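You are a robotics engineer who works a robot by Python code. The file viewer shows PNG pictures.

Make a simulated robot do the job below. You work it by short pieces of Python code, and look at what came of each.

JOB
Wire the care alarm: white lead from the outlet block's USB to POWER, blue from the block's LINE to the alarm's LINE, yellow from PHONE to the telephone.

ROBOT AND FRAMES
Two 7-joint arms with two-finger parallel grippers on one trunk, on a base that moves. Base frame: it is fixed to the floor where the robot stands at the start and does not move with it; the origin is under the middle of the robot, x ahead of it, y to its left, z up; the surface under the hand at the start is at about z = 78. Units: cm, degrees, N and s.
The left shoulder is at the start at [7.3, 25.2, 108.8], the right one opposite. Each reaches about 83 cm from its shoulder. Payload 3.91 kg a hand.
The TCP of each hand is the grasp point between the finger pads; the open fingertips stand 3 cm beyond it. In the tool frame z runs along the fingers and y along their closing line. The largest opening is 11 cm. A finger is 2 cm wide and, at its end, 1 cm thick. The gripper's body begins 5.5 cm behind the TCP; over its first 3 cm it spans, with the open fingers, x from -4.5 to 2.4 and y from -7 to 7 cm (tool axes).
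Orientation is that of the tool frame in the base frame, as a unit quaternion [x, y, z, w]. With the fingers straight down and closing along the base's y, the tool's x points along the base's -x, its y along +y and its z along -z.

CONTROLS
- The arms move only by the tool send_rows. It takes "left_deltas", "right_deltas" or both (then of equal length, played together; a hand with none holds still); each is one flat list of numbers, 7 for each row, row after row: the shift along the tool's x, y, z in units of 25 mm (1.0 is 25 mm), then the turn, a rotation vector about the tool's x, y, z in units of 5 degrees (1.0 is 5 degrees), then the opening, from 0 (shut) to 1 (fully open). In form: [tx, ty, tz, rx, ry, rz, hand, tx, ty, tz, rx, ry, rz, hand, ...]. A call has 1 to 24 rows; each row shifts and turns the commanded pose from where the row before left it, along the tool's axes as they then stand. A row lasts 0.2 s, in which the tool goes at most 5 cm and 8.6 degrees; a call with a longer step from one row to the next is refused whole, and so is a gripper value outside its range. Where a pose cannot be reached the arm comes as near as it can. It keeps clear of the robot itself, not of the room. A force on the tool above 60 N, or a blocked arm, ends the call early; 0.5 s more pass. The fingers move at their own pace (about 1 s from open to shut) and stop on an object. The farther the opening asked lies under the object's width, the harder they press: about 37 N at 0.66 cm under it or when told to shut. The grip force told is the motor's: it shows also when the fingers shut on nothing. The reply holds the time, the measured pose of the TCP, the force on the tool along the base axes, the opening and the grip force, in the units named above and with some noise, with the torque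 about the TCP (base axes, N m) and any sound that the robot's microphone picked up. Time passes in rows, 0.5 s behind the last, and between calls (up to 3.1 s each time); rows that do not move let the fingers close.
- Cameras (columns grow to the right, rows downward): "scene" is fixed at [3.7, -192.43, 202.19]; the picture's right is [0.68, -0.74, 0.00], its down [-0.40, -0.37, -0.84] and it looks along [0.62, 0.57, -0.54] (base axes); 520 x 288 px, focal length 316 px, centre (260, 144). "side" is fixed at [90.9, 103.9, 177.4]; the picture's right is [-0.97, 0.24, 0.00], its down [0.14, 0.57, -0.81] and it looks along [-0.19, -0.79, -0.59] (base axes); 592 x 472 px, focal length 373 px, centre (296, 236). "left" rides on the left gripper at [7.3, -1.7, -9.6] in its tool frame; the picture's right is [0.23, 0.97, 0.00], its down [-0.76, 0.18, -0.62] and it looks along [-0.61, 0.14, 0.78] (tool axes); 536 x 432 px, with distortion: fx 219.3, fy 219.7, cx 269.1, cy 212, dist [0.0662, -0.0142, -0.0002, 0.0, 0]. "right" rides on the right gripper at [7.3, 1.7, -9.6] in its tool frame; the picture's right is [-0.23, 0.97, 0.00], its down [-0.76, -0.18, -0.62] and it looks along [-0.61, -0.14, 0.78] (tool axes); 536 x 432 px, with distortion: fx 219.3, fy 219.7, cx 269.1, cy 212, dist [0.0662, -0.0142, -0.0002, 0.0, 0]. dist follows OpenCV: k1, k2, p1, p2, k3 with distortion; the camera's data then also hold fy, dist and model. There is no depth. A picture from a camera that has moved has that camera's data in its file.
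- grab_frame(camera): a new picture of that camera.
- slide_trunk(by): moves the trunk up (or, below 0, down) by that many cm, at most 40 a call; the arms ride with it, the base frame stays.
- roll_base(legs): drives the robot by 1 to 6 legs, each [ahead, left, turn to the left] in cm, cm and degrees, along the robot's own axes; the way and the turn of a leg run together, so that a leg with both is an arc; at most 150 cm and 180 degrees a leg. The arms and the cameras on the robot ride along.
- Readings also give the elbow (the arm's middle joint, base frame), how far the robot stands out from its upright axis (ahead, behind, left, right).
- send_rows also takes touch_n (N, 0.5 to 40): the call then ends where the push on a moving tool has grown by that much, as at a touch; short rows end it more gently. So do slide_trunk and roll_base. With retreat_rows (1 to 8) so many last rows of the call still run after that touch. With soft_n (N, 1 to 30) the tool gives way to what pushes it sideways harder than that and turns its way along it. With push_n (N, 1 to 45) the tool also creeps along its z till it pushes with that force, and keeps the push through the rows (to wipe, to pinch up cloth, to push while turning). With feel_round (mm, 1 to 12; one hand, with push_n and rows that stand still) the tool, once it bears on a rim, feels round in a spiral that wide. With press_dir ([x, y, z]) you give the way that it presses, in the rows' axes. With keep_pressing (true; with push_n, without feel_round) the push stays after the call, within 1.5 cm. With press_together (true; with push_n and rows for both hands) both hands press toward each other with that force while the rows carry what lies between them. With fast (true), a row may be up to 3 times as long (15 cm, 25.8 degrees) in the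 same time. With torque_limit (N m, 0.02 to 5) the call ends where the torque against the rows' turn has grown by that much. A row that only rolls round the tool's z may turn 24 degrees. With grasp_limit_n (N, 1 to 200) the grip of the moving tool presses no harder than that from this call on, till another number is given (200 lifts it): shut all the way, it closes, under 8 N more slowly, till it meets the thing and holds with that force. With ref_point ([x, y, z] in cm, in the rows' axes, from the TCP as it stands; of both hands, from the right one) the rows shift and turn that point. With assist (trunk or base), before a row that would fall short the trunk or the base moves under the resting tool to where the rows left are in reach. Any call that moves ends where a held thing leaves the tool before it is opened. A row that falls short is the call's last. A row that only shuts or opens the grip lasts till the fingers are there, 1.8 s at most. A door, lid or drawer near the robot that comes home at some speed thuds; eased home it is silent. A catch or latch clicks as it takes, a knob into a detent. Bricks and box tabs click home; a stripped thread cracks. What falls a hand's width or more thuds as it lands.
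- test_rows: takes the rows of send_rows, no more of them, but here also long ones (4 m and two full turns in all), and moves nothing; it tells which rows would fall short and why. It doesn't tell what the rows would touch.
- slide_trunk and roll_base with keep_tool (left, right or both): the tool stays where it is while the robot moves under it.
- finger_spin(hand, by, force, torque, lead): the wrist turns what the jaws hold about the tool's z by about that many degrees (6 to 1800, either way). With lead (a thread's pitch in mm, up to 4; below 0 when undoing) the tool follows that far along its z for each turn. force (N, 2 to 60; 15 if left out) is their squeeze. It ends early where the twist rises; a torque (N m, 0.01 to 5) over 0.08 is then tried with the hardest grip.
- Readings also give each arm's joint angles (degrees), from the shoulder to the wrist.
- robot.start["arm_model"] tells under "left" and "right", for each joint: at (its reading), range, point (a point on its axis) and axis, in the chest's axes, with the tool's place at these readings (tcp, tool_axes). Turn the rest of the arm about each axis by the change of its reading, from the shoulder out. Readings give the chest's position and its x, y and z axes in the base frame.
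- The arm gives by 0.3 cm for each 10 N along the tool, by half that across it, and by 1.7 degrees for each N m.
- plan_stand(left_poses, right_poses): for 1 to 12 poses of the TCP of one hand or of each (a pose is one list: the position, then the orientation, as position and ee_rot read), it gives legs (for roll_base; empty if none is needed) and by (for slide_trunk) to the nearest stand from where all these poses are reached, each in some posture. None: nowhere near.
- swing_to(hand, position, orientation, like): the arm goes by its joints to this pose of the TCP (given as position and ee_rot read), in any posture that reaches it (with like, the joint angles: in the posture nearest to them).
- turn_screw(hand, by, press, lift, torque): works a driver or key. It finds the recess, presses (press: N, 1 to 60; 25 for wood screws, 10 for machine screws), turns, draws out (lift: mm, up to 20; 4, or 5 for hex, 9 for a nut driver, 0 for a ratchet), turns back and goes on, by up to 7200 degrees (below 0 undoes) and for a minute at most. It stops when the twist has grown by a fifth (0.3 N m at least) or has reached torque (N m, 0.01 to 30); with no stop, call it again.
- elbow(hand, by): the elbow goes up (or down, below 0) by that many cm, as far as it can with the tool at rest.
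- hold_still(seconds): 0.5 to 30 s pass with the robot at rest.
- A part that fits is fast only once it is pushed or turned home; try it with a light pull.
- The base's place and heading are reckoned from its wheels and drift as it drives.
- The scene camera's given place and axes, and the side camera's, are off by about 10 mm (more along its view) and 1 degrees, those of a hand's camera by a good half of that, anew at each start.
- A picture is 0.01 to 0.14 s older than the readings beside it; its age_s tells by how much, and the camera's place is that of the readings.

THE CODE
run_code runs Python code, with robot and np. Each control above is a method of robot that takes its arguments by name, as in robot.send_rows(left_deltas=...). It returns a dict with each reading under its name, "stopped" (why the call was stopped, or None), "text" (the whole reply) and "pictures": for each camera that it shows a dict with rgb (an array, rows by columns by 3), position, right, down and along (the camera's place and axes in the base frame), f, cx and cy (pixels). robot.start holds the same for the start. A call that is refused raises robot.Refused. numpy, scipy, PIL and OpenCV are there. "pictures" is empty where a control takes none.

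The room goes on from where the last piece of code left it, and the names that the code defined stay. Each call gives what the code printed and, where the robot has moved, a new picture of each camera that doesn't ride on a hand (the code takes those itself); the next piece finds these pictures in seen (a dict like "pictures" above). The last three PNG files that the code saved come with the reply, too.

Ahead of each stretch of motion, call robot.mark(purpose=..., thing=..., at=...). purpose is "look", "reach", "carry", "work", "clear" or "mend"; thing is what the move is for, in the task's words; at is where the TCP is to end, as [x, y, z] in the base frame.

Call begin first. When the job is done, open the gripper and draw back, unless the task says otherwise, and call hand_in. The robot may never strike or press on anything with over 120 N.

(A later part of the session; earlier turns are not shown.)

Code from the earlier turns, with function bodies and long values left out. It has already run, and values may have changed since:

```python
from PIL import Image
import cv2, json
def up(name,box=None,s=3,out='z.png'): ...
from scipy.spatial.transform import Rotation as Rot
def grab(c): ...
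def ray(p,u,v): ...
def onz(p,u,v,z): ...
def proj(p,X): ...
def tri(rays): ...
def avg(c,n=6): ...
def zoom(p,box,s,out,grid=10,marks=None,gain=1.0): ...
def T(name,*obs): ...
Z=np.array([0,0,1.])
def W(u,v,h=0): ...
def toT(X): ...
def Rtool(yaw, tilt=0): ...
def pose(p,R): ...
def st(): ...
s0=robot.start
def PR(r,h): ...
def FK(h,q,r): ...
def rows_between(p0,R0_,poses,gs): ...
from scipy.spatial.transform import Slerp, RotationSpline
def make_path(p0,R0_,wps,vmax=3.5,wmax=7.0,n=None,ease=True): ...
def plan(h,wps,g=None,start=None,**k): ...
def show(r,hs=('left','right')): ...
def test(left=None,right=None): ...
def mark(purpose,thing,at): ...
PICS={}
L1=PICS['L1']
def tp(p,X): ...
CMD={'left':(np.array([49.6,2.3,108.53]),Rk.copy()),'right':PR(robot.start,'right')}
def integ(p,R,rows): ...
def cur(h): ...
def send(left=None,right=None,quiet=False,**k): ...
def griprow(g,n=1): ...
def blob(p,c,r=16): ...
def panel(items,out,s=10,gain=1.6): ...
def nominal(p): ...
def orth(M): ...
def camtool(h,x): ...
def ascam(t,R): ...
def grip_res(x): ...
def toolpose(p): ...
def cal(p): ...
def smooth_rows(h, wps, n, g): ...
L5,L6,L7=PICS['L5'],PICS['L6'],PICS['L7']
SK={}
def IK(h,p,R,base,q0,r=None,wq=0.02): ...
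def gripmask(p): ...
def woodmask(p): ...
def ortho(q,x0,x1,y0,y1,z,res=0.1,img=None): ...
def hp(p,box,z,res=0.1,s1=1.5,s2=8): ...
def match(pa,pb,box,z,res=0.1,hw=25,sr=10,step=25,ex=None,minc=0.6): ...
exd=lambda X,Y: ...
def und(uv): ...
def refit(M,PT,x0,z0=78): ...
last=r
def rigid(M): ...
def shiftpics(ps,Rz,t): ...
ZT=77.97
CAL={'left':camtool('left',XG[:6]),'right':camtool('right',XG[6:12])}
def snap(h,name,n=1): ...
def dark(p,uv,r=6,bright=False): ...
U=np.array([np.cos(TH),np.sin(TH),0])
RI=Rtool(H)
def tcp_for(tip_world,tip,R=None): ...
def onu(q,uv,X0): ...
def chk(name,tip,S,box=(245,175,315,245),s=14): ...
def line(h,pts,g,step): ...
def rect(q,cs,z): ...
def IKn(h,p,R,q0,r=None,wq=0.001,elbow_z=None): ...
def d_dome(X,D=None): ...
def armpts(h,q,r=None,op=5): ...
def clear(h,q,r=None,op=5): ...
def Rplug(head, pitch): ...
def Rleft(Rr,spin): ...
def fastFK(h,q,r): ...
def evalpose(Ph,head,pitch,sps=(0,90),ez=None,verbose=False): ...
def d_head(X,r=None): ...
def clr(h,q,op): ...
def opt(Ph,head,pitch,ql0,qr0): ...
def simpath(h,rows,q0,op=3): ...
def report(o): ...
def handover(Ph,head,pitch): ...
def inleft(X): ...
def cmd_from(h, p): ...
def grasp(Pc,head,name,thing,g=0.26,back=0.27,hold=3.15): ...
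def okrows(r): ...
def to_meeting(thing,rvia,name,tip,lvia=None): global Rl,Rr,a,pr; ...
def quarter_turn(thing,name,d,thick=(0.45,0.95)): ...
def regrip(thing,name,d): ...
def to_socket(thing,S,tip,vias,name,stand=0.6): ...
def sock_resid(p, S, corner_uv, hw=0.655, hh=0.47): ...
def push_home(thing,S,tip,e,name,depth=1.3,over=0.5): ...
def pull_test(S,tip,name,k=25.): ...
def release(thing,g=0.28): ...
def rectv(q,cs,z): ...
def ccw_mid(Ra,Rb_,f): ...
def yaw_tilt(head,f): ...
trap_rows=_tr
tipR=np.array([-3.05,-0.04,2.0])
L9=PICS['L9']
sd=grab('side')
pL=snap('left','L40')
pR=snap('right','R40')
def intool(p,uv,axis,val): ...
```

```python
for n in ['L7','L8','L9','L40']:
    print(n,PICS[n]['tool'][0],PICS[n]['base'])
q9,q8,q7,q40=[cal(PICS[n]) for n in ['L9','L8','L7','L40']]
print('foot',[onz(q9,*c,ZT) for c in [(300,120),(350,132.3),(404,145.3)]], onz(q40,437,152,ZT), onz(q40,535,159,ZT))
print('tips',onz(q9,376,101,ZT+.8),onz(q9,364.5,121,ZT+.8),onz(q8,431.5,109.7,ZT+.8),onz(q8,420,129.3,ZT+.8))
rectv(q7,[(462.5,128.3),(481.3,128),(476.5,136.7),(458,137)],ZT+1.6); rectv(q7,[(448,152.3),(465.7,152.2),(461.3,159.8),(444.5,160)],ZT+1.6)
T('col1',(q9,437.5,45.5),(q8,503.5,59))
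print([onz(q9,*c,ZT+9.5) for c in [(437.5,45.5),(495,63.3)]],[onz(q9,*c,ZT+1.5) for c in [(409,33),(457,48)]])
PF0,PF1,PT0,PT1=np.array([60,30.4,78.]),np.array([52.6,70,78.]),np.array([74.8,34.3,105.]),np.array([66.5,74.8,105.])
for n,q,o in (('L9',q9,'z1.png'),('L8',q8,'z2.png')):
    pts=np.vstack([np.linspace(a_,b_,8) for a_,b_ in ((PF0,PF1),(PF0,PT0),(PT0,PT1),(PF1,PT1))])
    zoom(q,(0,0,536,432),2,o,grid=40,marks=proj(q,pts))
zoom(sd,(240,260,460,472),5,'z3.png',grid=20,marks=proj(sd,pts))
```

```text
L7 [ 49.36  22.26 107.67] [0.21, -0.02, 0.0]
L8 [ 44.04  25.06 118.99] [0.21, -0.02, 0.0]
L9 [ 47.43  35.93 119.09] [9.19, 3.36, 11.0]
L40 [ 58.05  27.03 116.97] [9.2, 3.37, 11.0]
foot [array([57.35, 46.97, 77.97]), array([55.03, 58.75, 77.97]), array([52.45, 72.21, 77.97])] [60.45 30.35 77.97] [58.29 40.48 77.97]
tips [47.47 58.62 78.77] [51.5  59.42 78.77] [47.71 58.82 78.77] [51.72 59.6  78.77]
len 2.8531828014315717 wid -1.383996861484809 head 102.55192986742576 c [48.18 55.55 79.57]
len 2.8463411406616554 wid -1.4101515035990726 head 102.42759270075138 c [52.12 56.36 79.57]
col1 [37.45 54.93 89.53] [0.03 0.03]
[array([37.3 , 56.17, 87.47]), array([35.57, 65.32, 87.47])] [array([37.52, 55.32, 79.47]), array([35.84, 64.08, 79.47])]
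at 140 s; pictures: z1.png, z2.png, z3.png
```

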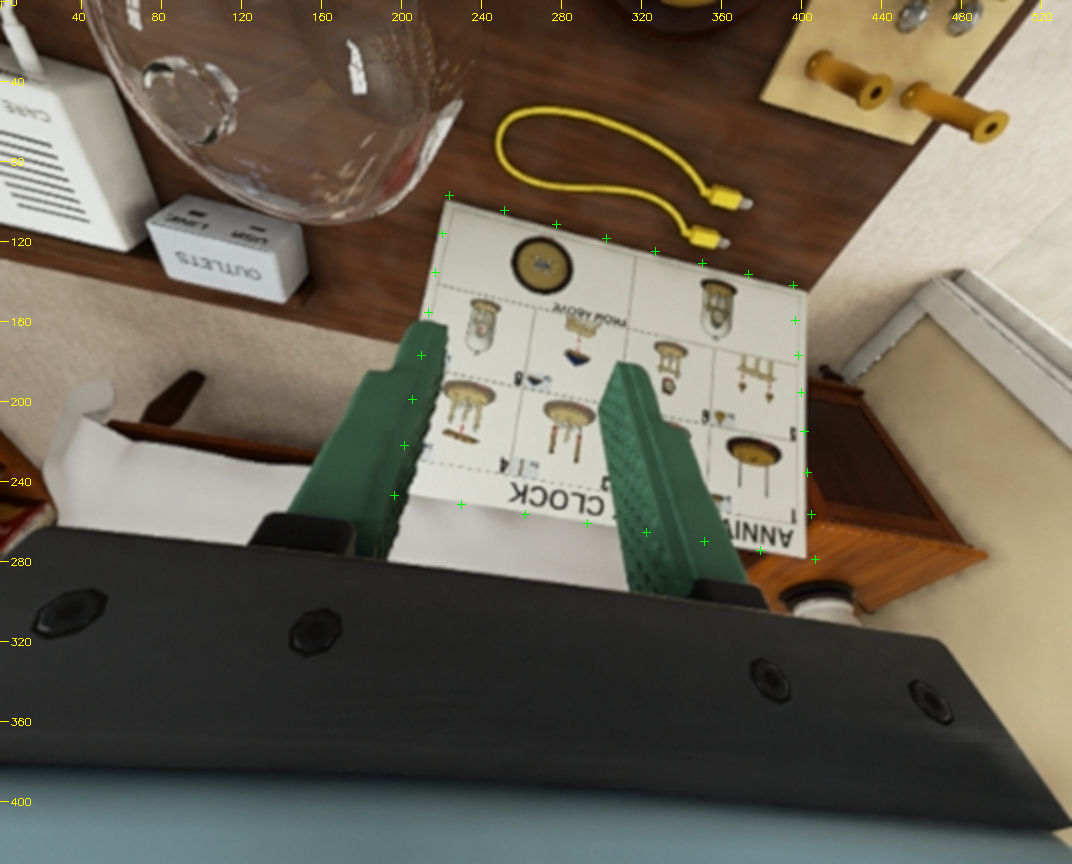

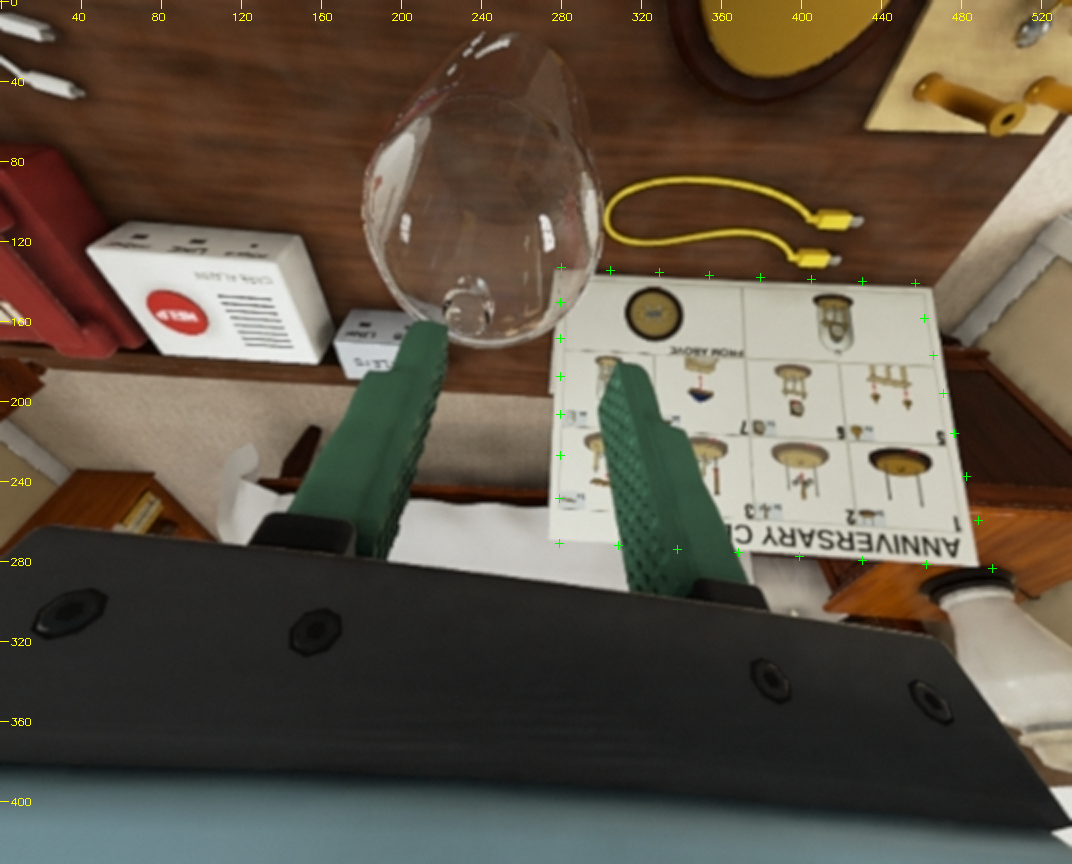

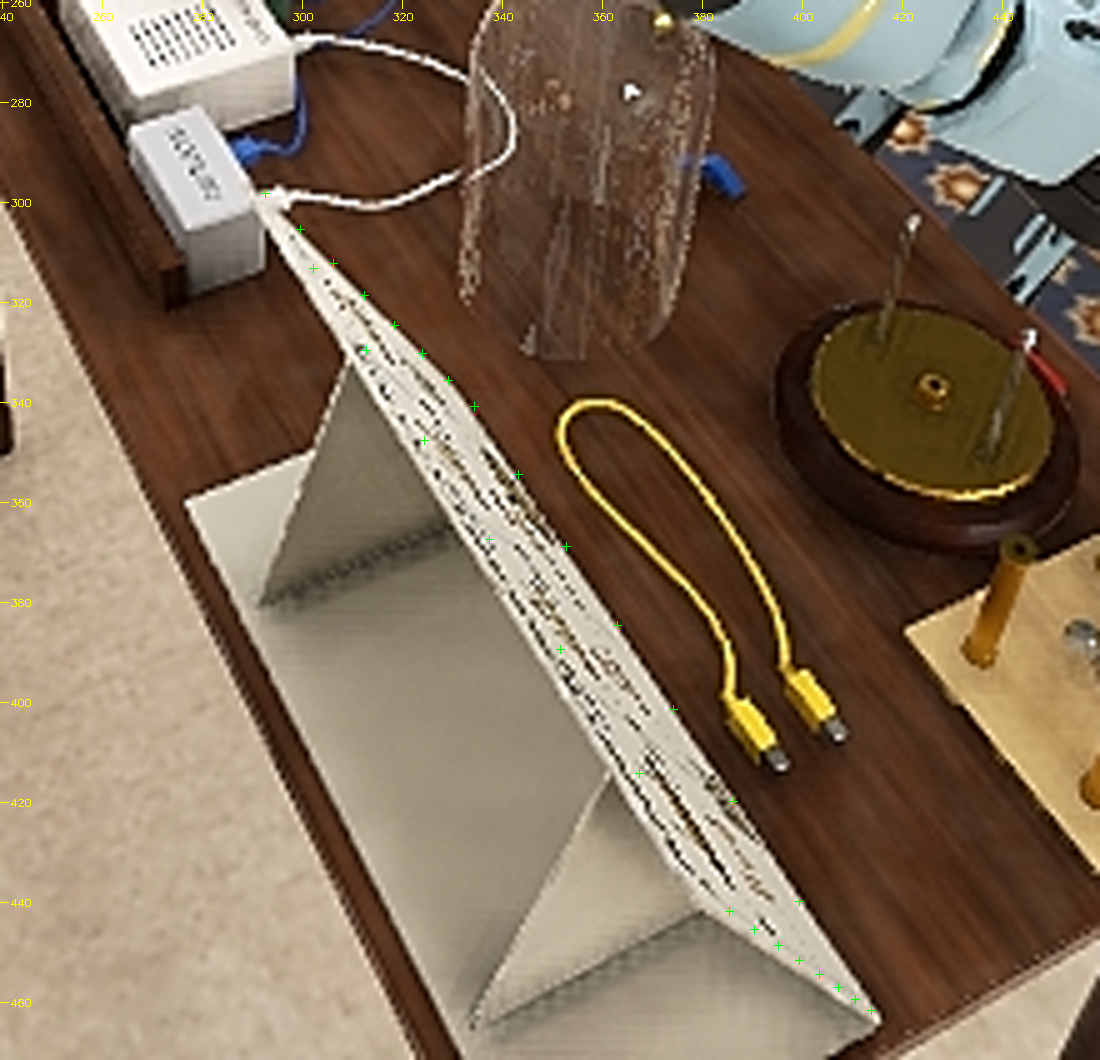

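```python
PF1=T('footR',(q9,404,145.3),(q8,466.5,144)); PT1=T('topR',(q9,402,279),(q8,489.5,283)); PF0=T('footL',(q9,222,100.5),(q40,437,152))
PT0=PT1+PF0-PF1; print(PT0,proj(q8,PT0))
pe1=(PF1-PF0); pL1_=np.linalg.norm(pe1); pe1/=pL1_; pe2=PT1-PF1; pe2-=pe1*(pe2@pe1); pL2_=np.linalg.norm(pe2); pe2/=pL2_; pn=np.cross(pe1,pe2); pn*=-np.sign(pn[0]); print(pL1_,pL2_,pe1,pe2,pn)
def d_poster(X):
    Y=np.atleast_2d(X)-PF0; s=np.clip(Y@pe1,0,pL1_); t=np.clip(Y@pe2,-1,pL2_); return np.linalg.norm(Y-np.outer(s,pe1)-np.outer(t,pe2),axis=1)
def d_cols(X):
    X=np.atleast_2d(X); d=[]
    for c,rad,top in (((37.5,55),1.6,89.7),((35.8,64),1.6,89.7),((32,41),8,94.)):
        d.append(np.hypot(np.maximum(np.hypot(X[:,0]-c[0],X[:,1]-c[1])-rad,0),np.maximum(X[:,2]-top,0)))
    return np.min(d,0)
def handpts(h,p,R,op):
    S=[]
    for x in (-2.0,2.1):
        for y in np.linspace(-1,1,5): S+= [np.r_[x,5.6*y,-5.7,0.3],np.r_[x,6.1*y,-8.3,0.3]]
    S+=[np.r_[-3,y,-7,1.6] for y in (-2,2)]
    S.append(np.r_[8,1.7*(-1 if h=='left' else 1),-10.5,3])
    for y in (-1,1):
        S+=[np.r_[x,y*(op/2+w),z,w] for x in (-.5,.5) for z,w in ((2.5,.5),(0,.75),(-3,.8))]
    S=np.array(S); S[:,:3]=p+S[:,:3]@R.T; return S
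def armpts2(h,q,op=3,r=None):
    P,R=FK(h,q,r or last); return np.vstack([armpts(h,q,r,op)[:27],handpts(h,P[-1],R,op)])
def clear(h,q,r=None,op=3):
    S=armpts2(h,q,op,r); f=lambda d,k=0: round(float((d(S[k:,:3])-S[k:,3]).min()),1)
    return dict(dome=f(d_dome),head=f(lambda X:d_head(X,r),9),poster=f(d_poster),cols=f(d_cols),table=f(lambda X:X[:,2]-78))
def report(o):
    print(' min',{k:min(x[3][k] for x in o) for k in o[0][3]},'err',round(max(x[1] for x in o),2),'end q',o[-1][0].round(0),'elb',o[-1][2],'q6',[int(x[0][5]) for x in o[::3]])
BETA=68.
def pinch_pose(front,head,beta=BETA):
    # left TCP for pinching the metal tip of a plug lying on edge; front = centre of the body's front face
    b=np.radians(beta); a_=np.array([np.cos(np.radians(head)),np.sin(np.radians(head)),0]); R=Rtool(head,-(90-beta)); 
    ft=np.r_[front[:2],ZT]+a_*(np.sin(b)+0.08)+Z*(np.cos(b)+0.12)
    return ft-3*R[:,2],R
Y1=np.array([48.1,55.5]); Y2=np.array([52.05,56.3]); hd=102.5; ay=np.array([np.cos(np.radians(hd)),np.sin(np.radians(hd))])
qL=np.array(last['left_joint angles']); qR=np.array(last['right_joint angles'])
for Y in (Y1,Y2):
    p,R=pinch_pose(Y+1.425*ay,hd); print(p,R.T)
    for q0 in ([100,40,-60,90,60,-90,20],qL):
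        q,e,P=IKn('left',p,R,np.array(q0,float)); print(q.round(0),round(e,2),P[3],P[5],clear('left',q,op=2.2))
```

```text
footR [51.98 70.55 79.98] [0.08 0.08]
topR [ 66.88  73.93 104.92] [0.06 0.06]
footL [60.13 30.35 79.61] [0.09 0.09]
[ 75.03  33.73 104.54] [[276.38 269.07]]
41.021338658996676 29.23637366725099 [-0.2   0.98  0.01] [0.51 0.1  0.85] [-0.83 -0.17  0.52]
[47.33 58.97 81.25] [[ 0.2  -0.91  0.37]
 [-0.98 -0.22  0.  ]
 [ 0.08 -0.37 -0.93]]
[ 83.  74. -59.  85. 103. -80.  97.] 0.0 [ 15.47  61.8  102.83] [45.79 65.92 98.87] {'dome': 22.9, 'head': 33.0, 'poster': 3.9, 'cols': 2.8, 'table': 0.2}
[108.  76. -91.  85. 111. -73.  95.] 0.0 [ 16.08  62.18 106.32] [45.79 65.92 98.87] {'dome': 22.9, 'head': 33.3, 'poster': 3.9, 'cols': 2.8, 'table': 0.2}
[51.28 59.77 81.25] [[ 0.2  -0.91  0.37]
 [-0.98 -0.22  0.  ]
 [ 0.08 -0.37 -0.93]]
[ 82.  65. -51.  75.  96. -87.  95.] 0.0 [ 19.56  60.42 100.22] [49.74 66.72 98.87] {'dome': 23.9, 'head': 31.1, 'poster': 0.2, 'cols': 3.7, 'table': 0.2}
[109.  68. -91.  75. 112. -75.  92.] 0.0 [ 20.14  61.28 105.7 ] [49.74 66.72 98.87] {'dome': 23.9, 'head': 31.9, 'poster': 0.2, 'cols': 5.8, 'table': 0.2}
at 140 s; pictures: none, as the robot has not moved
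```

```python
BETA=78.
def meet(Pb,head,roll,pitch=0,beta=None):
    # Pb: centre of the plug's body. Returns right pose (holding the body) and left pose (holding the tip)
    b=np.radians(BETA if beta is None else beta)
    Rr_=Rtool(head,pitch)@Rot.from_euler('x',-roll,degrees=True).as_matrix(); a_=-Rr_[:,0]; w=Rr_[:,1]; Pb=np.array(Pb,float)
    zl=-(np.cos(b)*a_+np.sin(b)*w); yl=Rr_[:,2]; Rl_=np.array([np.cross(yl,zl),yl,zl]).T
    ft=Pb+a_*(1.425+np.sin(b)+0.08)+w*(np.cos(b)+0.12-0.81)
    return (Pb-Rr_@[-0.32,0,2.05],Rr_),(ft-3*zl,Rl_)
qpick=IKn('left',*pinch_pose(Y1+1.425*ay,hd,BETA),np.array([100,70,-80,85,110,-75,95.]))[0]; print(qpick.round(0))
for Pb,h_,ro,pi_ in [((67,19,102),5,45,0),((67,19,102),20,45,0),((67,19,102),30,45,0),((67,19,102),20,55,0),((67,19,102),20,45,20),((66,16,102),20,50,10)]:
    (p1,R1),(p2,R2)=meet(Pb,h_,ro,pi_)
    q1,e1,P1=IKn('right',p1,R1,qR); q2,e2,P2=IKn('left',p2,R2,qL)
    print(Pb,h_,ro,pi_,'zr',R1[:,2],'zl',R2[:,2],'xl',R2[:,0]); print('  R',q1.round(0),round(e1,2),P1[3],clear('right',q1)); print('  L',q2.round(0),round(e2,2),P2[3],clear('left',q2))
    print('  turn L',np.degrees(Rot.from_matrix(R2@pinch_pose(Y1,hd,BETA)[1].T).magnitude()).round(0),'R',np.degrees(Rot.from_matrix(R1@RI.T).magnitude()).round(0))
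```

```text
[102.  75. -82.  91.  97. -76. 105.]
(67, 19, 102) 5 45 0 zr [-0.06  0.7  -0.71] zl [-0.15 -0.71 -0.69] xl [-0.99  0.06  0.15]
  R [109.  15. -55.  78.  91. -77.  64.] 0.0 [ 53.96 -20.   103.69] {'dome': 9.5, 'head': 15.8, 'poster': 12.9, 'cols': 32.4, 'table': 19.2}
  L [123.  13. -74.  41. 125. -95.  23.] 0.0 [ 42.94  39.92 110.96] {'dome': 8.4, 'head': 15.8, 'poster': 2.7, 'cols': 9.4, 'table': 22.0}
  turn L 105.0 R 45.0
(67, 19, 102) 20 45 0 zr [-0.24  0.66 -0.71] zl [ 0.04 -0.72 -0.69] xl [-0.97 -0.2   0.15]
  R [110.  10. -53.  65.  99. -86.  44.] 0.0 [ 53.96 -17.19 104.74] {'dome': 9.1, 'head': 16.7, 'poster': 13.1, 'cols': 32.3, 'table': 20.2}
  L [121.  24. -75.  62. 123. -80.  42.] 0.0 [ 40.33  45.82 109.96] {'dome': 9.9, 'head': 18.4, 'poster': 4.6, 'cols': 8.9, 'table': 22.0}
  turn L 92.0 R 46.0
(67, 19, 102) 30 45 0 zr [-0.35  0.61 -0.71] zl [ 0.17 -0.7  -0.69] xl [-0.92 -0.36  0.15]
  R [113.   5. -53.  53. 101. -93.  30.] 0.0 [ 53.75 -14.56 106.11] {'dome': 9.0, 'head': 16.1, 'poster': 13.3, 'cols': 32.2, 'table': 21.6}
  L [121.  29. -76.  72. 119. -71.  55.] 0.0 [ 38.62  48.5  109.86] {'dome': 8.9, 'head': 18.5, 'poster': 5.3, 'cols': 8.8, 'table': 22.0}
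  turn L 84.0 R 49.0
(67, 19, 102) 20 55 0 zr [-0.28  0.77 -0.57] zl [-0.  -0.6 -0.8] xl [-0.96 -0.22  0.17]
  R [105.  11. -49.  67. 102. -81.  41.] 0.0 [ 53.6  -18.44 101.98] {'dome': 9.3, 'head': 18.1, 'poster': 13.3, 'cols': 32.5, 'table': 17.5}
  L [126.  19. -79.  57. 120. -86.  45.] 0.0 [ 41.4   43.44 112.28] {'dome': 10.9, 'head': 15.8, 'poster': 5.6, 'cols': 10.0, 'table': 22.3}
  turn L 88.0 R 56.0
(67, 19, 102) 20 45 20 zr [-0.01  0.75 -0.66] zl [ 0.28 -0.64 -0.72] xl [-0.96 -0.19 -0.2 ]
  R [106.  17. -55.  82.  89. -73.  41.] 0.0 [ 53.75 -21.3  102.52] {'dome': 8.8, 'head': 16.1, 'poster': 13.3, 'cols': 32.0, 'table': 18.0}
  L [122.  31. -75.  80. 110. -67.  43.] 0.0 [ 38.08  49.22 110.24] {'dome': 6.4, 'head': 16.6, 'poster': 6.4, 'cols': 9.0, 'table': 23.0}
  turn L 100.0 R 51.0
(66, 16, 102) 20 50 10 zr [-0.16  0.76 -0.63] zl [ 0.14 -0.62 -0.77] xl [-0.98 -0.21 -0.01]
  R [104.  19. -51.  81.  97. -78.  42.] 0.0 [ 53.44 -22.88 101.47] {'dome': 8.7, 'head': 17.6, 'poster': 16.3, 'cols': 33.0, 'table': 17.0}
  L [124.  25. -78.  74. 114. -73.  50.] 0.0 [ 40.03  46.17 111.5 ] {'dome': 7.8, 'head': 15.2, 'poster': 8.4, 'cols': 9.7, 'table': 22.7}
  turn L 94.0 R 53.0
at 140 s; pictures: none, as the robot has not moved
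```

```python
MEET=((66,18,102.5),20,50,5)
(pmR,RmR),(pmL,RmL)=meet(*MEET); pwR=pmR-3.5*RmR[:,2]
pp,Rp=pinch_pose(Y1+1.425*ay,hd,BETA); ph=pp-4.5*Rp[:,2]
def sl(Ra,Rb,f): return Slerp([0,1],Rot.from_matrix([Ra,Rb]))(f).as_matrix()
R0L=CMD['left'][1]
rl=trap_rows('left',[(np.array([52.5,45,106.]),sl(R0L,Rp,0.6)),(np.array([47.3,58.5,92.]),sl(R0L,Rp,0.97)),(ph,Rp)],24,0.2,ramp=5); report(simpath('left',rl,qL,op=2.2))
c=CMD['right'][0]; R0R=CMD['right'][1]
rr=trap_rows('right',[(c+[0,0,4.5]-0.6*U,R0R),(np.array([62,-3,96.]),sl(R0R,RmR,0.3)),(pwR,RmR)],24,0.28,ramp=7); report(simpath('right',rr,qR))
print(pwR,ph)
ok=okrows(rl) and okrows(rr) and test(left=rl,right=rr)
if ok:
    release("blue lead, at the alarm's LINE")
    c=CMD['right'][0]; R0R=CMD['right'][1]
    rr=trap_rows('right',[(c+[0,0,4.5]-0.6*U,R0R),(np.array([62,-3,96.]),sl(R0R,RmR,0.3)),(pwR,RmR)],24,0.28,ramp=7)
    mark('reach','yellow lead, its first plug',pp)
    r=send(left=rl,right=rr); print(clear('left',r['left_joint angles']),clear('right',r['right_joint angles']))
    p=snap('left','L41',3); pR=snap('right','R41')
    zoom(p,(0,0,536,432),2,'z1.png',grid=40); zoom(pR,(0,0,536,432),2,'z2.png',grid=40)
```

```text
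min {'dome': 10.3, 'head': 10.3, 'poster': 5.7, 'cols': 3.7, 'table': 4.6} err 0.0 end q [118.  77. -94.  91. 101. -80. 104.] elb [ 15.77  62.3  108.07] q6 [-97, -95, -93, -92, -92, -92, -89, -82]
 min {'dome': 10.4, 'head': 14.0, 'poster': 17.4, 'cols': 34.8, 'table': 3.1} err 0.0 end q [109.  18. -52.  75. 103. -82.  43.] elb [ 53.99 -22.02 104.2 ] q6 [-95, -98, -99, -97, -93, -89, -85, -82]
[ 66.86  13.79 106.03] [47.23 59.45 85.63]
 max step 6.1 deg 3.3 cm
 max step 3.3 deg 2.0 cm
TEST 24 every row is in reach
  meas-cmd [-0.18  0.1  -0.18] [0.11 0.01 0.15]
t 146.2 stopped None
left p [46.97 59.43 85.75] T [-5.56 77.91  7.75] head 102.7 z [ 0.05 -0.19 -0.98] F [-0.1, 0.3, 0.0] op 2.18 gf 0.0 
   q [118.9, 76.7, -95.8, 91.5, 100.7, -79.4, 104.7] elb [15.3, 62.28, 108.45]
right p [ 66.88  13.66 105.95] T [ 5.76 29.3  27.95] head 26.1 z [-0.21  0.74 -0.64] F [-0.2, 0.7, 0.1] op 3.04 gf 0.1 
   q [108.8, 17.9, -51.6, 74.5, 102.7, -82.1, 42.6] elb [54.03, -22.11, 103.96]
["left joints allow a turn about the tool's z of: [270.0, -60.0]", "right joints allow a turn about the tool's z of: [130.0, -210.0]"] [9.19, 3.36, 10.9] [14.43, 4.12, 109.87]
  meas-cmd [-0.26 -0.02  0.12] [0.48 0.   0.25]
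  meas-cmd [ 0.02 -0.13 -0.08] [0.25 0.08 0.09]
{'dome': 21.2, 'head': 32.9, 'poster': 5.4, 'cols': 3.6, 'table': 4.6} {'dome': 10.7, 'head': 16.8, 'poster': 17.4, 'cols': 34.9, 'table': 19.6}
at 146 s; pictures: scene, side, z1.png, z2.png
```

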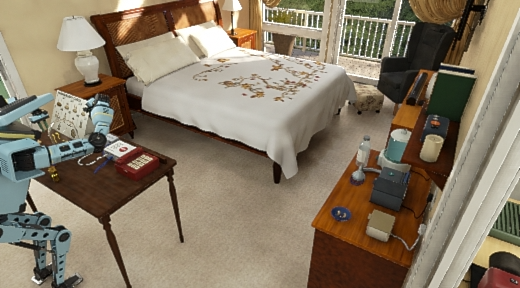

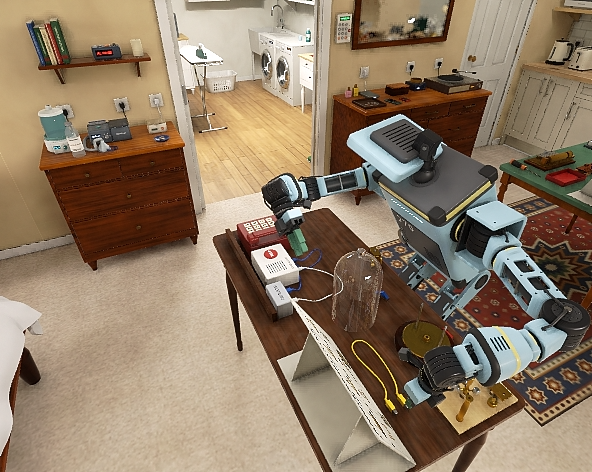

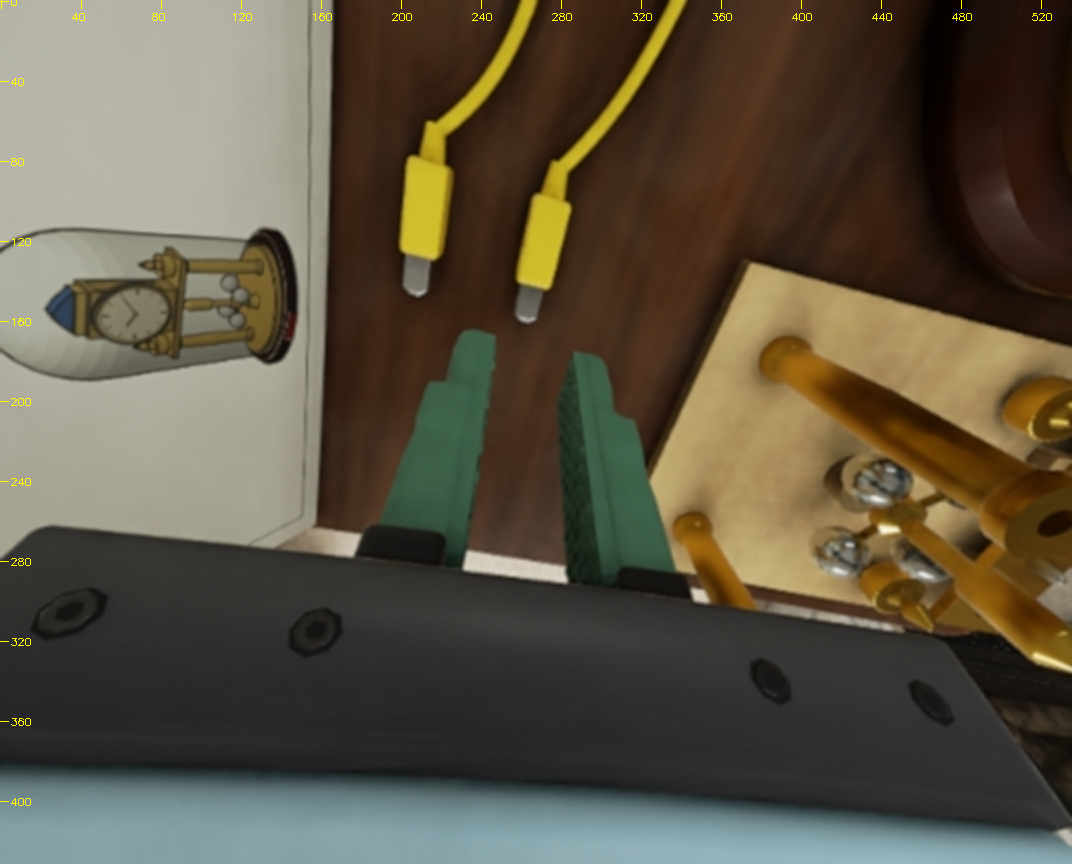

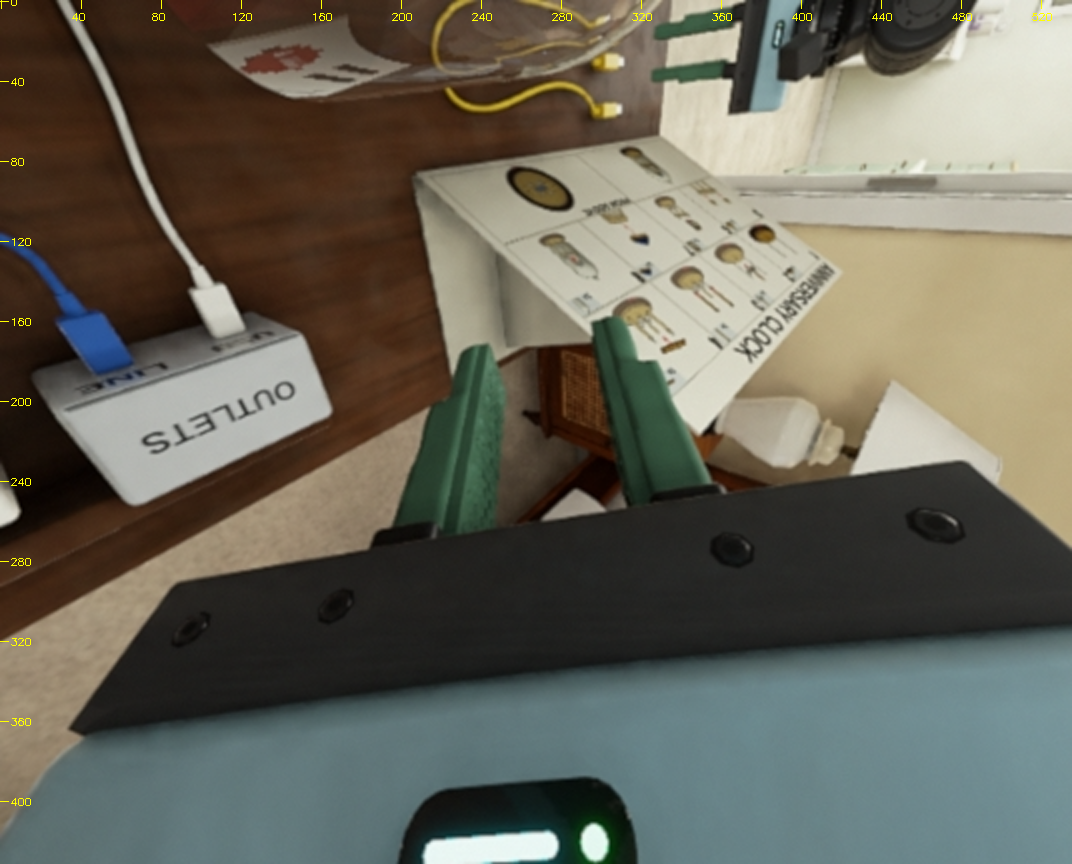

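```python
p=PICS['L41']; q=cal(p); zoom(p,(190,50,300,180),9,'z1.png',grid=5,gain=1.1)
qr=cal(PICS['R41'])
PF0=T('footL',(q9,222,100.5),(q40,437,152),(qr,207.5,87)); PF1=T('footR',(q9,404,145.3),(q8,466.5,144),(qr,330,68),(q,158.5,263)); PT1=T('topR',(q9,402,279),(q8,489.5,283),(qr,421.5,135.5))
print([onz(q,*c,z) for c in [(166,0),(163,130),(158.5,263)] for z in (78,79,80)])
print(p['tool'][0],p['read'])
```

```text
footL [60.37 30.27 78.73] [0.15 0.14 0.09]
footR [52.42 71.93 78.43] [0.12 0.17 0.07 0.13]
topR [ 67.1   74.29 104.73] [0.07 0.05 0.04]
[array([56.17, 52.73, 78.  ]), array([55.8 , 52.84, 79.  ]), array([55.43, 52.94, 80.  ]), array([54.87, 59.77, 78.  ]), array([54.57, 59.47, 79.  ]), array([54.27, 59.17, 80.  ]), array([52.36, 72.36, 78.  ]), array([52.21, 71.35, 79.  ]), array([52.05, 70.34, 80.  ])]
[47.12 59.48 85.67] [46.97 59.43 85.75]
at 146 s; pictures: z1.png
```

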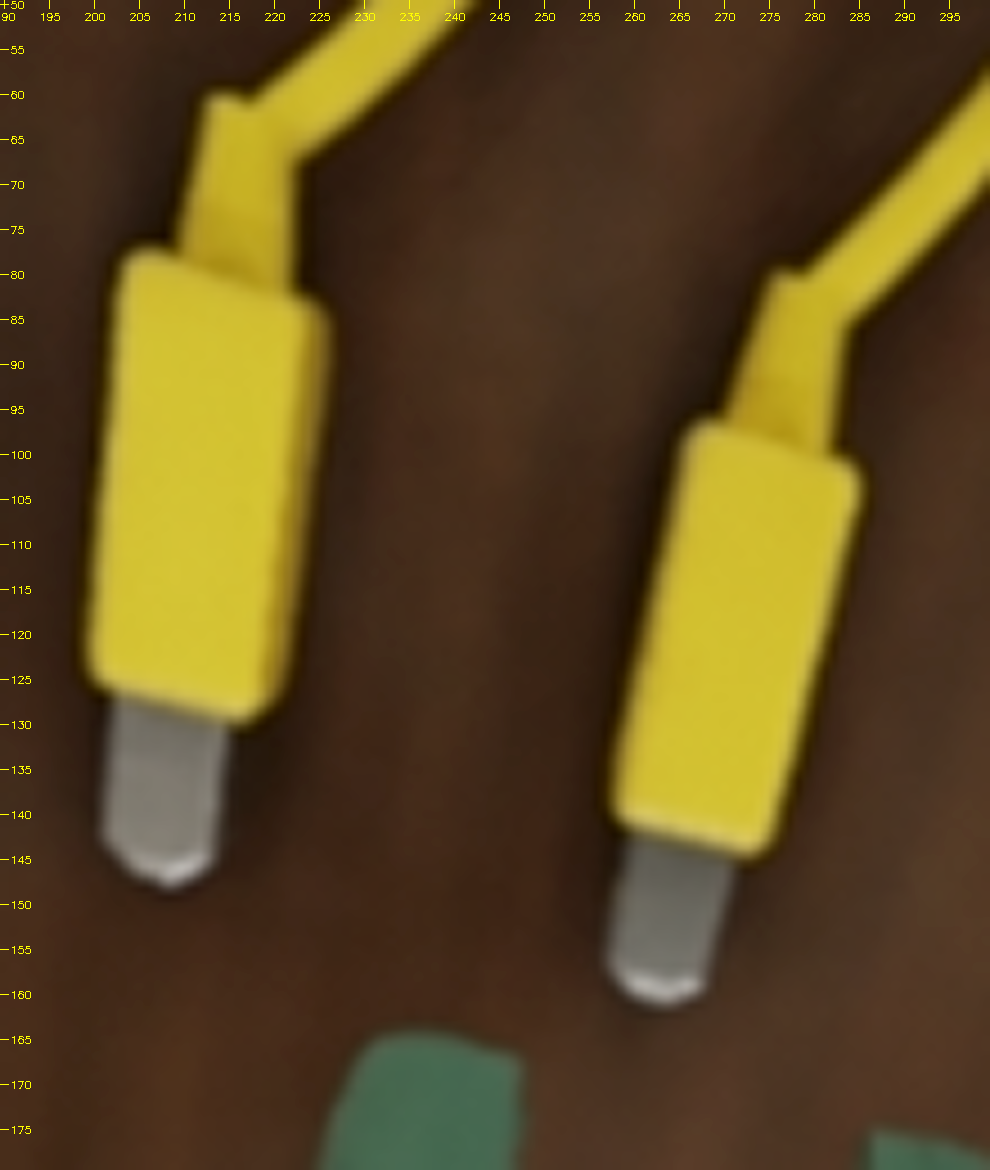

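```python
c1,h1=rectv(q,[(266,95.3),(257,141),(274.8,145.3),(286,100.5)],ZT+1.58)
c2,h2=rectv(q,[(203,76),(199,125.5),(218.5,130.3),(224,82)],ZT+1.58)
print('front1',onz(q,265.7,143.2,ZT+1.58),'tip1',onz(q,262.3,160.8,ZT+1.2),'front2',onz(q,208.5,128,ZT+1.58),'tip2',onz(q,207,147.5,ZT+1.2))
PT0=PT1+PF0-PF1
pe1=(PF1-PF0); pL1_=np.linalg.norm(pe1); pe1/=pL1_; pe2=PT1-PF1; pe2-=pe1*(pe2@pe1); pL2_=np.linalg.norm(pe2); pe2/=pL2_
for c_,h_ in ((c1,h1),(c2,h2)):
    a2=np.array([np.cos(np.radians(h_)),np.sin(np.radians(h_))]); pp,Rp=pinch_pose(c_[:2]+1.425*a2,h_,BETA); S=handpts('left',pp,Rp,2.2); print(pp,(d_poster(S[:,:3])-S[:,3]).min(),(d_cols(S[:,:3])-S[:,3]).min())
T('col',(q,527,262),(q9,437.5,45.5))
```

```text
len 2.858419654130242 wid 1.3118931929287831 head 102.03043392159702 c [48.14 55.69 79.55]
len 2.8409303759879605 wid 1.2735324739793534 head 101.84947937621217 c [52.04 56.47 79.55]
front1 [47.86 57.1  79.55] tip1 [47.5  58.42 79.17] front2 [51.77 57.87 79.55] tip2 [51.51 59.25 79.17]
[47.49 58.73 81.23] 4.829059254382502 2.7196175411214143
[51.4  59.51 81.23] 1.0906212640695796 6.619700694832687
col [37.36 55.44 88.79] [0.05 0.05]
at 146 s; pictures: none, as the robot has not moved
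```

```python
a2=np.array([np.cos(np.radians(h1)),np.sin(np.radians(h1))]); pp,Rp=pinch_pose(c1[:2]+(1.425+0.05)*a2,h1,BETA); pp=pp+[0,0,0.04]
cmd_from('left',PICS['L41'])
mark('reach','yellow lead, its first plug',pp)
rows=np.vstack([smooth_rows('left',[(pp-1.8*Rp[:,2],Rp),(pp,Rp)],8,0.18),griprow(0)])
r=send(left=rows); p=snap('left','L42'); q=cal(p)
print(p['tool'][0],pp)
ax=np.r_[a2,0]; fr=np.r_[c1[:2],ZT+1.58]+1.425*ax
zoom(p,(220,90,320,210),9,'z1.png',grid=5,gain=1.1,marks=proj(q,[fr,fr-2.85*ax]))
```

```text
t 148.6 stopped None
left p [47.28 58.81 81.21] T [-5.36 77.25  3.21] head 102.1 z [ 0.04 -0.21 -0.98] F [-0.5, -0.7, 0.1] op 0.7 gf 37.4 
   q [113.6, 74.7, -96.8, 89.8, 100.5, -73.5, 103.3] elb [16.66, 62.43, 106.93]
["left joints allow a turn about the tool's z of: [270.0, -70.0]"] [9.19, 3.37, 11.0] [14.43, 4.13, 109.87]
  meas-cmd [-0.2   0.03 -0.06] [-0.26  0.1   0.04]
[47.42 58.87 81.24] [47.48 58.78 81.27]
at 149 s; pictures: scene, side, z1.png
```

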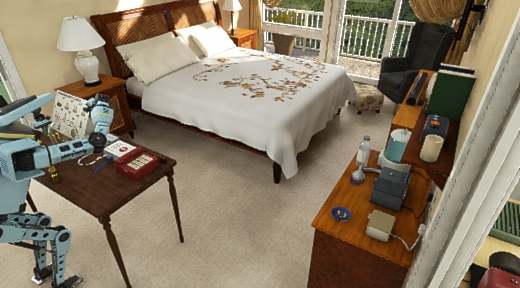

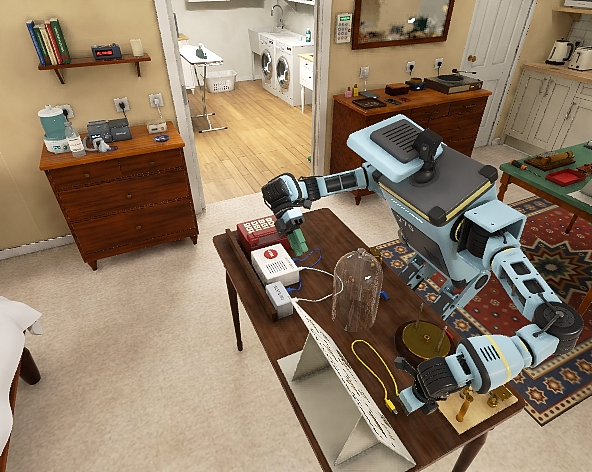

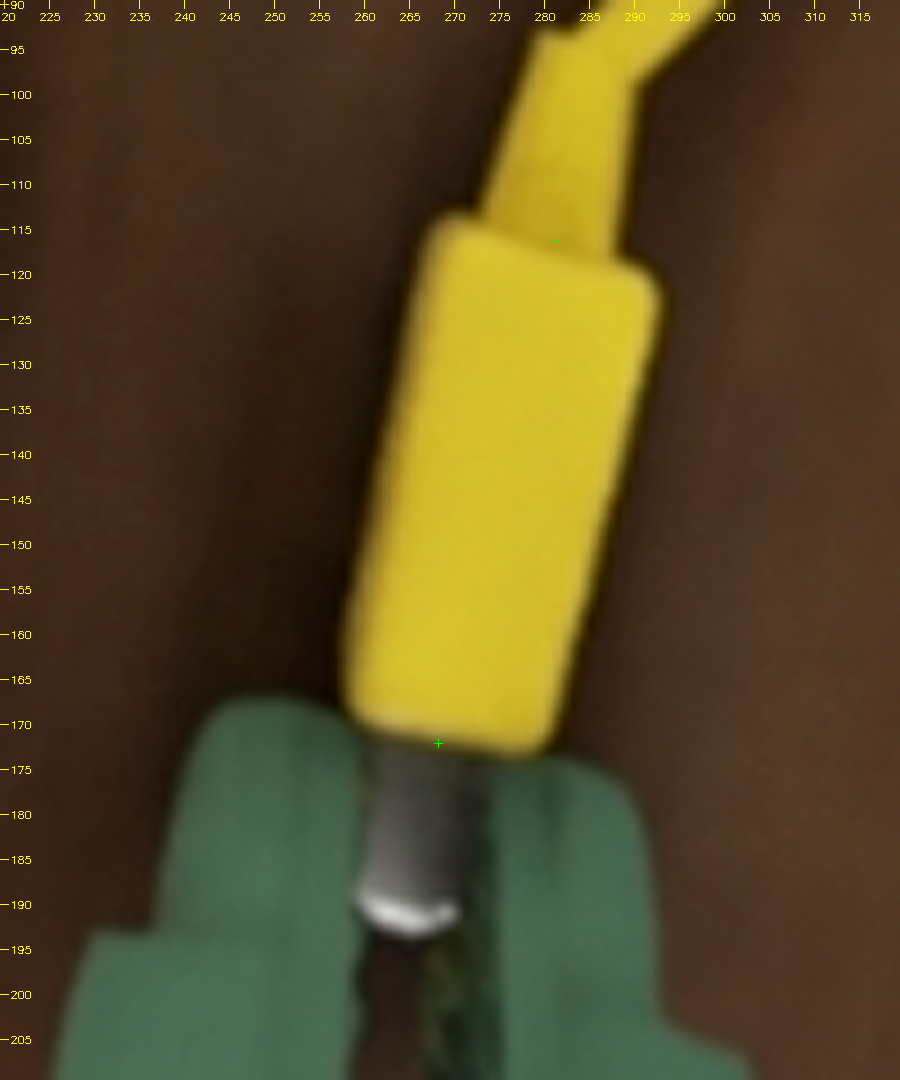

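```python
pt,Rt=PICS['L42']['tool']
Pb_l=Rt.T@(np.r_[c1[:2],ZT+0.81]-pt); Pb_l[1]=0; print('body in left',Pb_l)
def left_for(Pb,Rl_,Pb_l): return np.array(Pb,float)-Rl_@Pb_l
pmL=left_for(MEET[0],RmL,Pb_l); print(pmL)
c,R0L=CMD['left']; qL=np.array(last['left_joint angles'])
rl=trap_rows('left',[(c+[0,-0.3,5],R0L),(np.array([51.5,51,96.]),sl(R0L,RmL,0.22)),(np.array([60.5,36,102.5]),sl(R0L,RmL,0.62)),(pmL,RmL)],24,0,ramp=5); o=simpath('left',rl,qL,op=0.7); report(o)
print([(x[3]['dome'],x[3]['poster']) for x in o])
if okrows(rl) and test(left=rl):
    mark('carry','yellow lead, its first plug, to the right hand',pmL)
    r=send(left=rl); print(clear('left',r['left_joint angles']))
    pL=snap('left','L43'); pR=snap('right','R43')
    zoom(pL,(0,0,536,432),2,'z1.png',grid=40); zoom(pR,(0,0,536,432),2,'z2.png',grid=40)
```

```text
body in left [2.66 0.   3.09]
[ 68.34  20.54 104.67]
 min {'dome': 7.6, 'head': 16.4, 'poster': 5.4, 'cols': 2.8, 'table': 0.8} err 0.0 end q [123.  24. -76.  68. 117. -79.  47.] elb [ 40.12  46.   111.19] q6 [-74, -80, -85, -84, -82, -80, -78, -78]
[(20.5, 5.4), (20.5, 6.0), (20.4, 6.8), (20.2, 7.8), (19.6, 8.8), (18.6, 9.5), (17.4, 9.9), (16.3, 10.1), (15.4, 10.1), (14.6, 10.1), (13.8, 9.9), (13.0, 9.6), (11.6, 9.3), (10.2, 8.9), (9.0, 8.5), (8.2, 8.1), (7.7, 7.7), (7.6, 7.7), (8.0, 7.7), (8.7, 6.8), (9.1, 6.4), (9.2, 6.4), (9.3, 6.7), (9.4, 6.7)]
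 max step 5.4 deg 3.0 cm
TEST 24 every row is in reach
t 153.7 stopped None
left p [ 68.4   20.72 104.87] T [ 8.53 35.97 26.87] head 16.4 z [ 0.08 -0.64 -0.76] F [0.2, 0.9, 0.3] op 0.7 gf 37.0 
   q [122.5, 24.4, -74.4, 67.4, 116.2, -79.4, 47.3] elb [40.27, 46.13, 111.29]
["left joints allow a turn about the tool's z of: [220.0, -140.0]"] [9.19, 3.37, 10.9] [14.27, 4.11, 110.22]
  meas-cmd [0.06 0.18 0.2 ] [-0.39  0.21  0.28]
{'dome': 9.5, 'head': 16.7, 'poster': 6.7, 'cols': 9.7, 'table': 23.2}
at 154 s; pictures: scene, side, z1.png, z2.png
```

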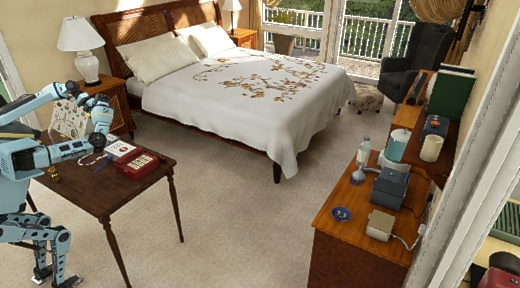

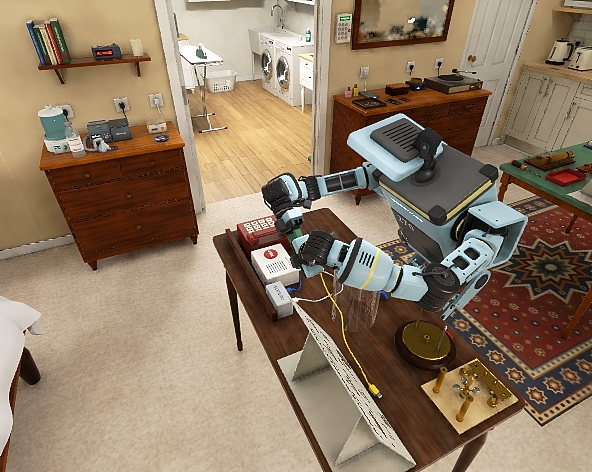

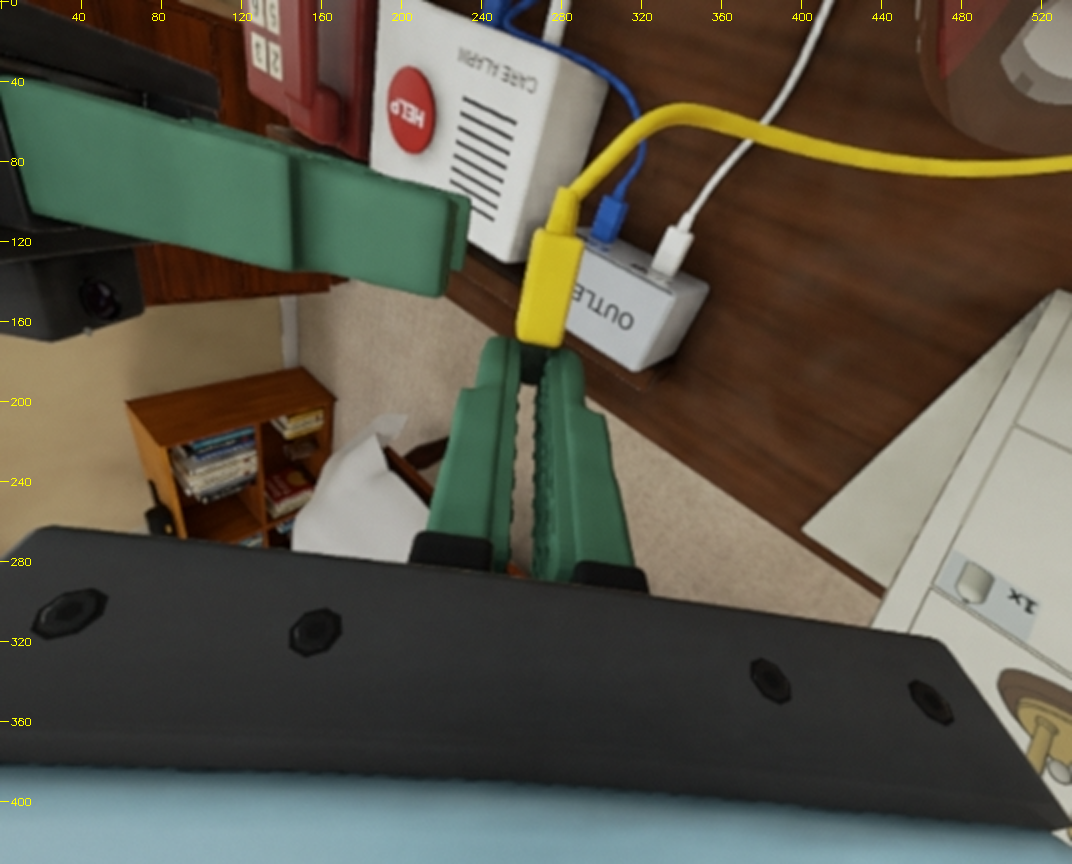

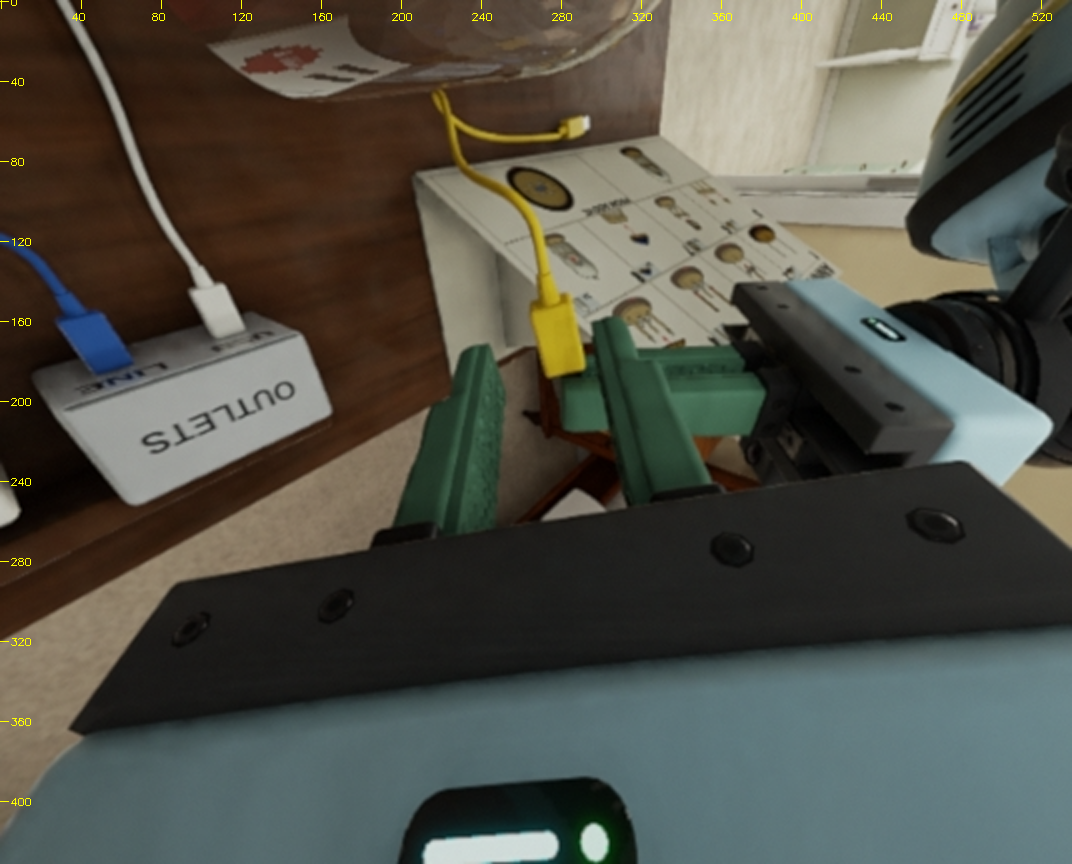

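```python
pL,pR=PICS['L43'],PICS['R43']; ql,qr=cal(pL),cal(pR)
b=np.radians(BETA); a_l=np.array([-np.sin(b),0,-np.cos(b)]); w_l=np.array([np.cos(b),0,-np.sin(b)]); t_l=np.array([0,1.,0])
def boxpts(c,a_,w,t,L=1.425,Wd=0.81,Th=0.64): return np.array([c+i*L*a_+j*Wd*w+k*Th*t for i in (-1,1) for j in (-1,1) for k in (-1,1)])
B=tp(pL,boxpts(Pb_l,a_l,w_l,t_l))
print('body centre in right',(B.mean(0)-pR['tool'][0])@pR['tool'][1],'axes',pR['tool'][1].T@pL['tool'][1]@np.array([a_l,w_l,t_l]).T)
zoom(pR,(245,130,325,225),11,'z1.png',grid=5,marks=proj(qr,B)); zoom(pL,(205,90,310,200),9,'z2.png',grid=5,marks=proj(ql,B))
print(proj(qr,B)); zoom(pR,(200,30,340,110),8,'z3.png',grid=10,gain=1.2)
```

```text
body centre in right [-0.55  0.39  5.48] axes [[-1.    0.    0.  ]
 [ 0.    1.   -0.01]
 [ 0.    0.01  1.  ]]
[[263.51 155.98]
 [263.49 148.62]
 [286.31 150.73]
 [284.91 143.59]
 [272.3  189.61]
 [271.81 181.18]
 [292.81 185.36]
 [291.18 177.06]]
at 154 s; pictures: z1.png, z2.png, z3.png
```

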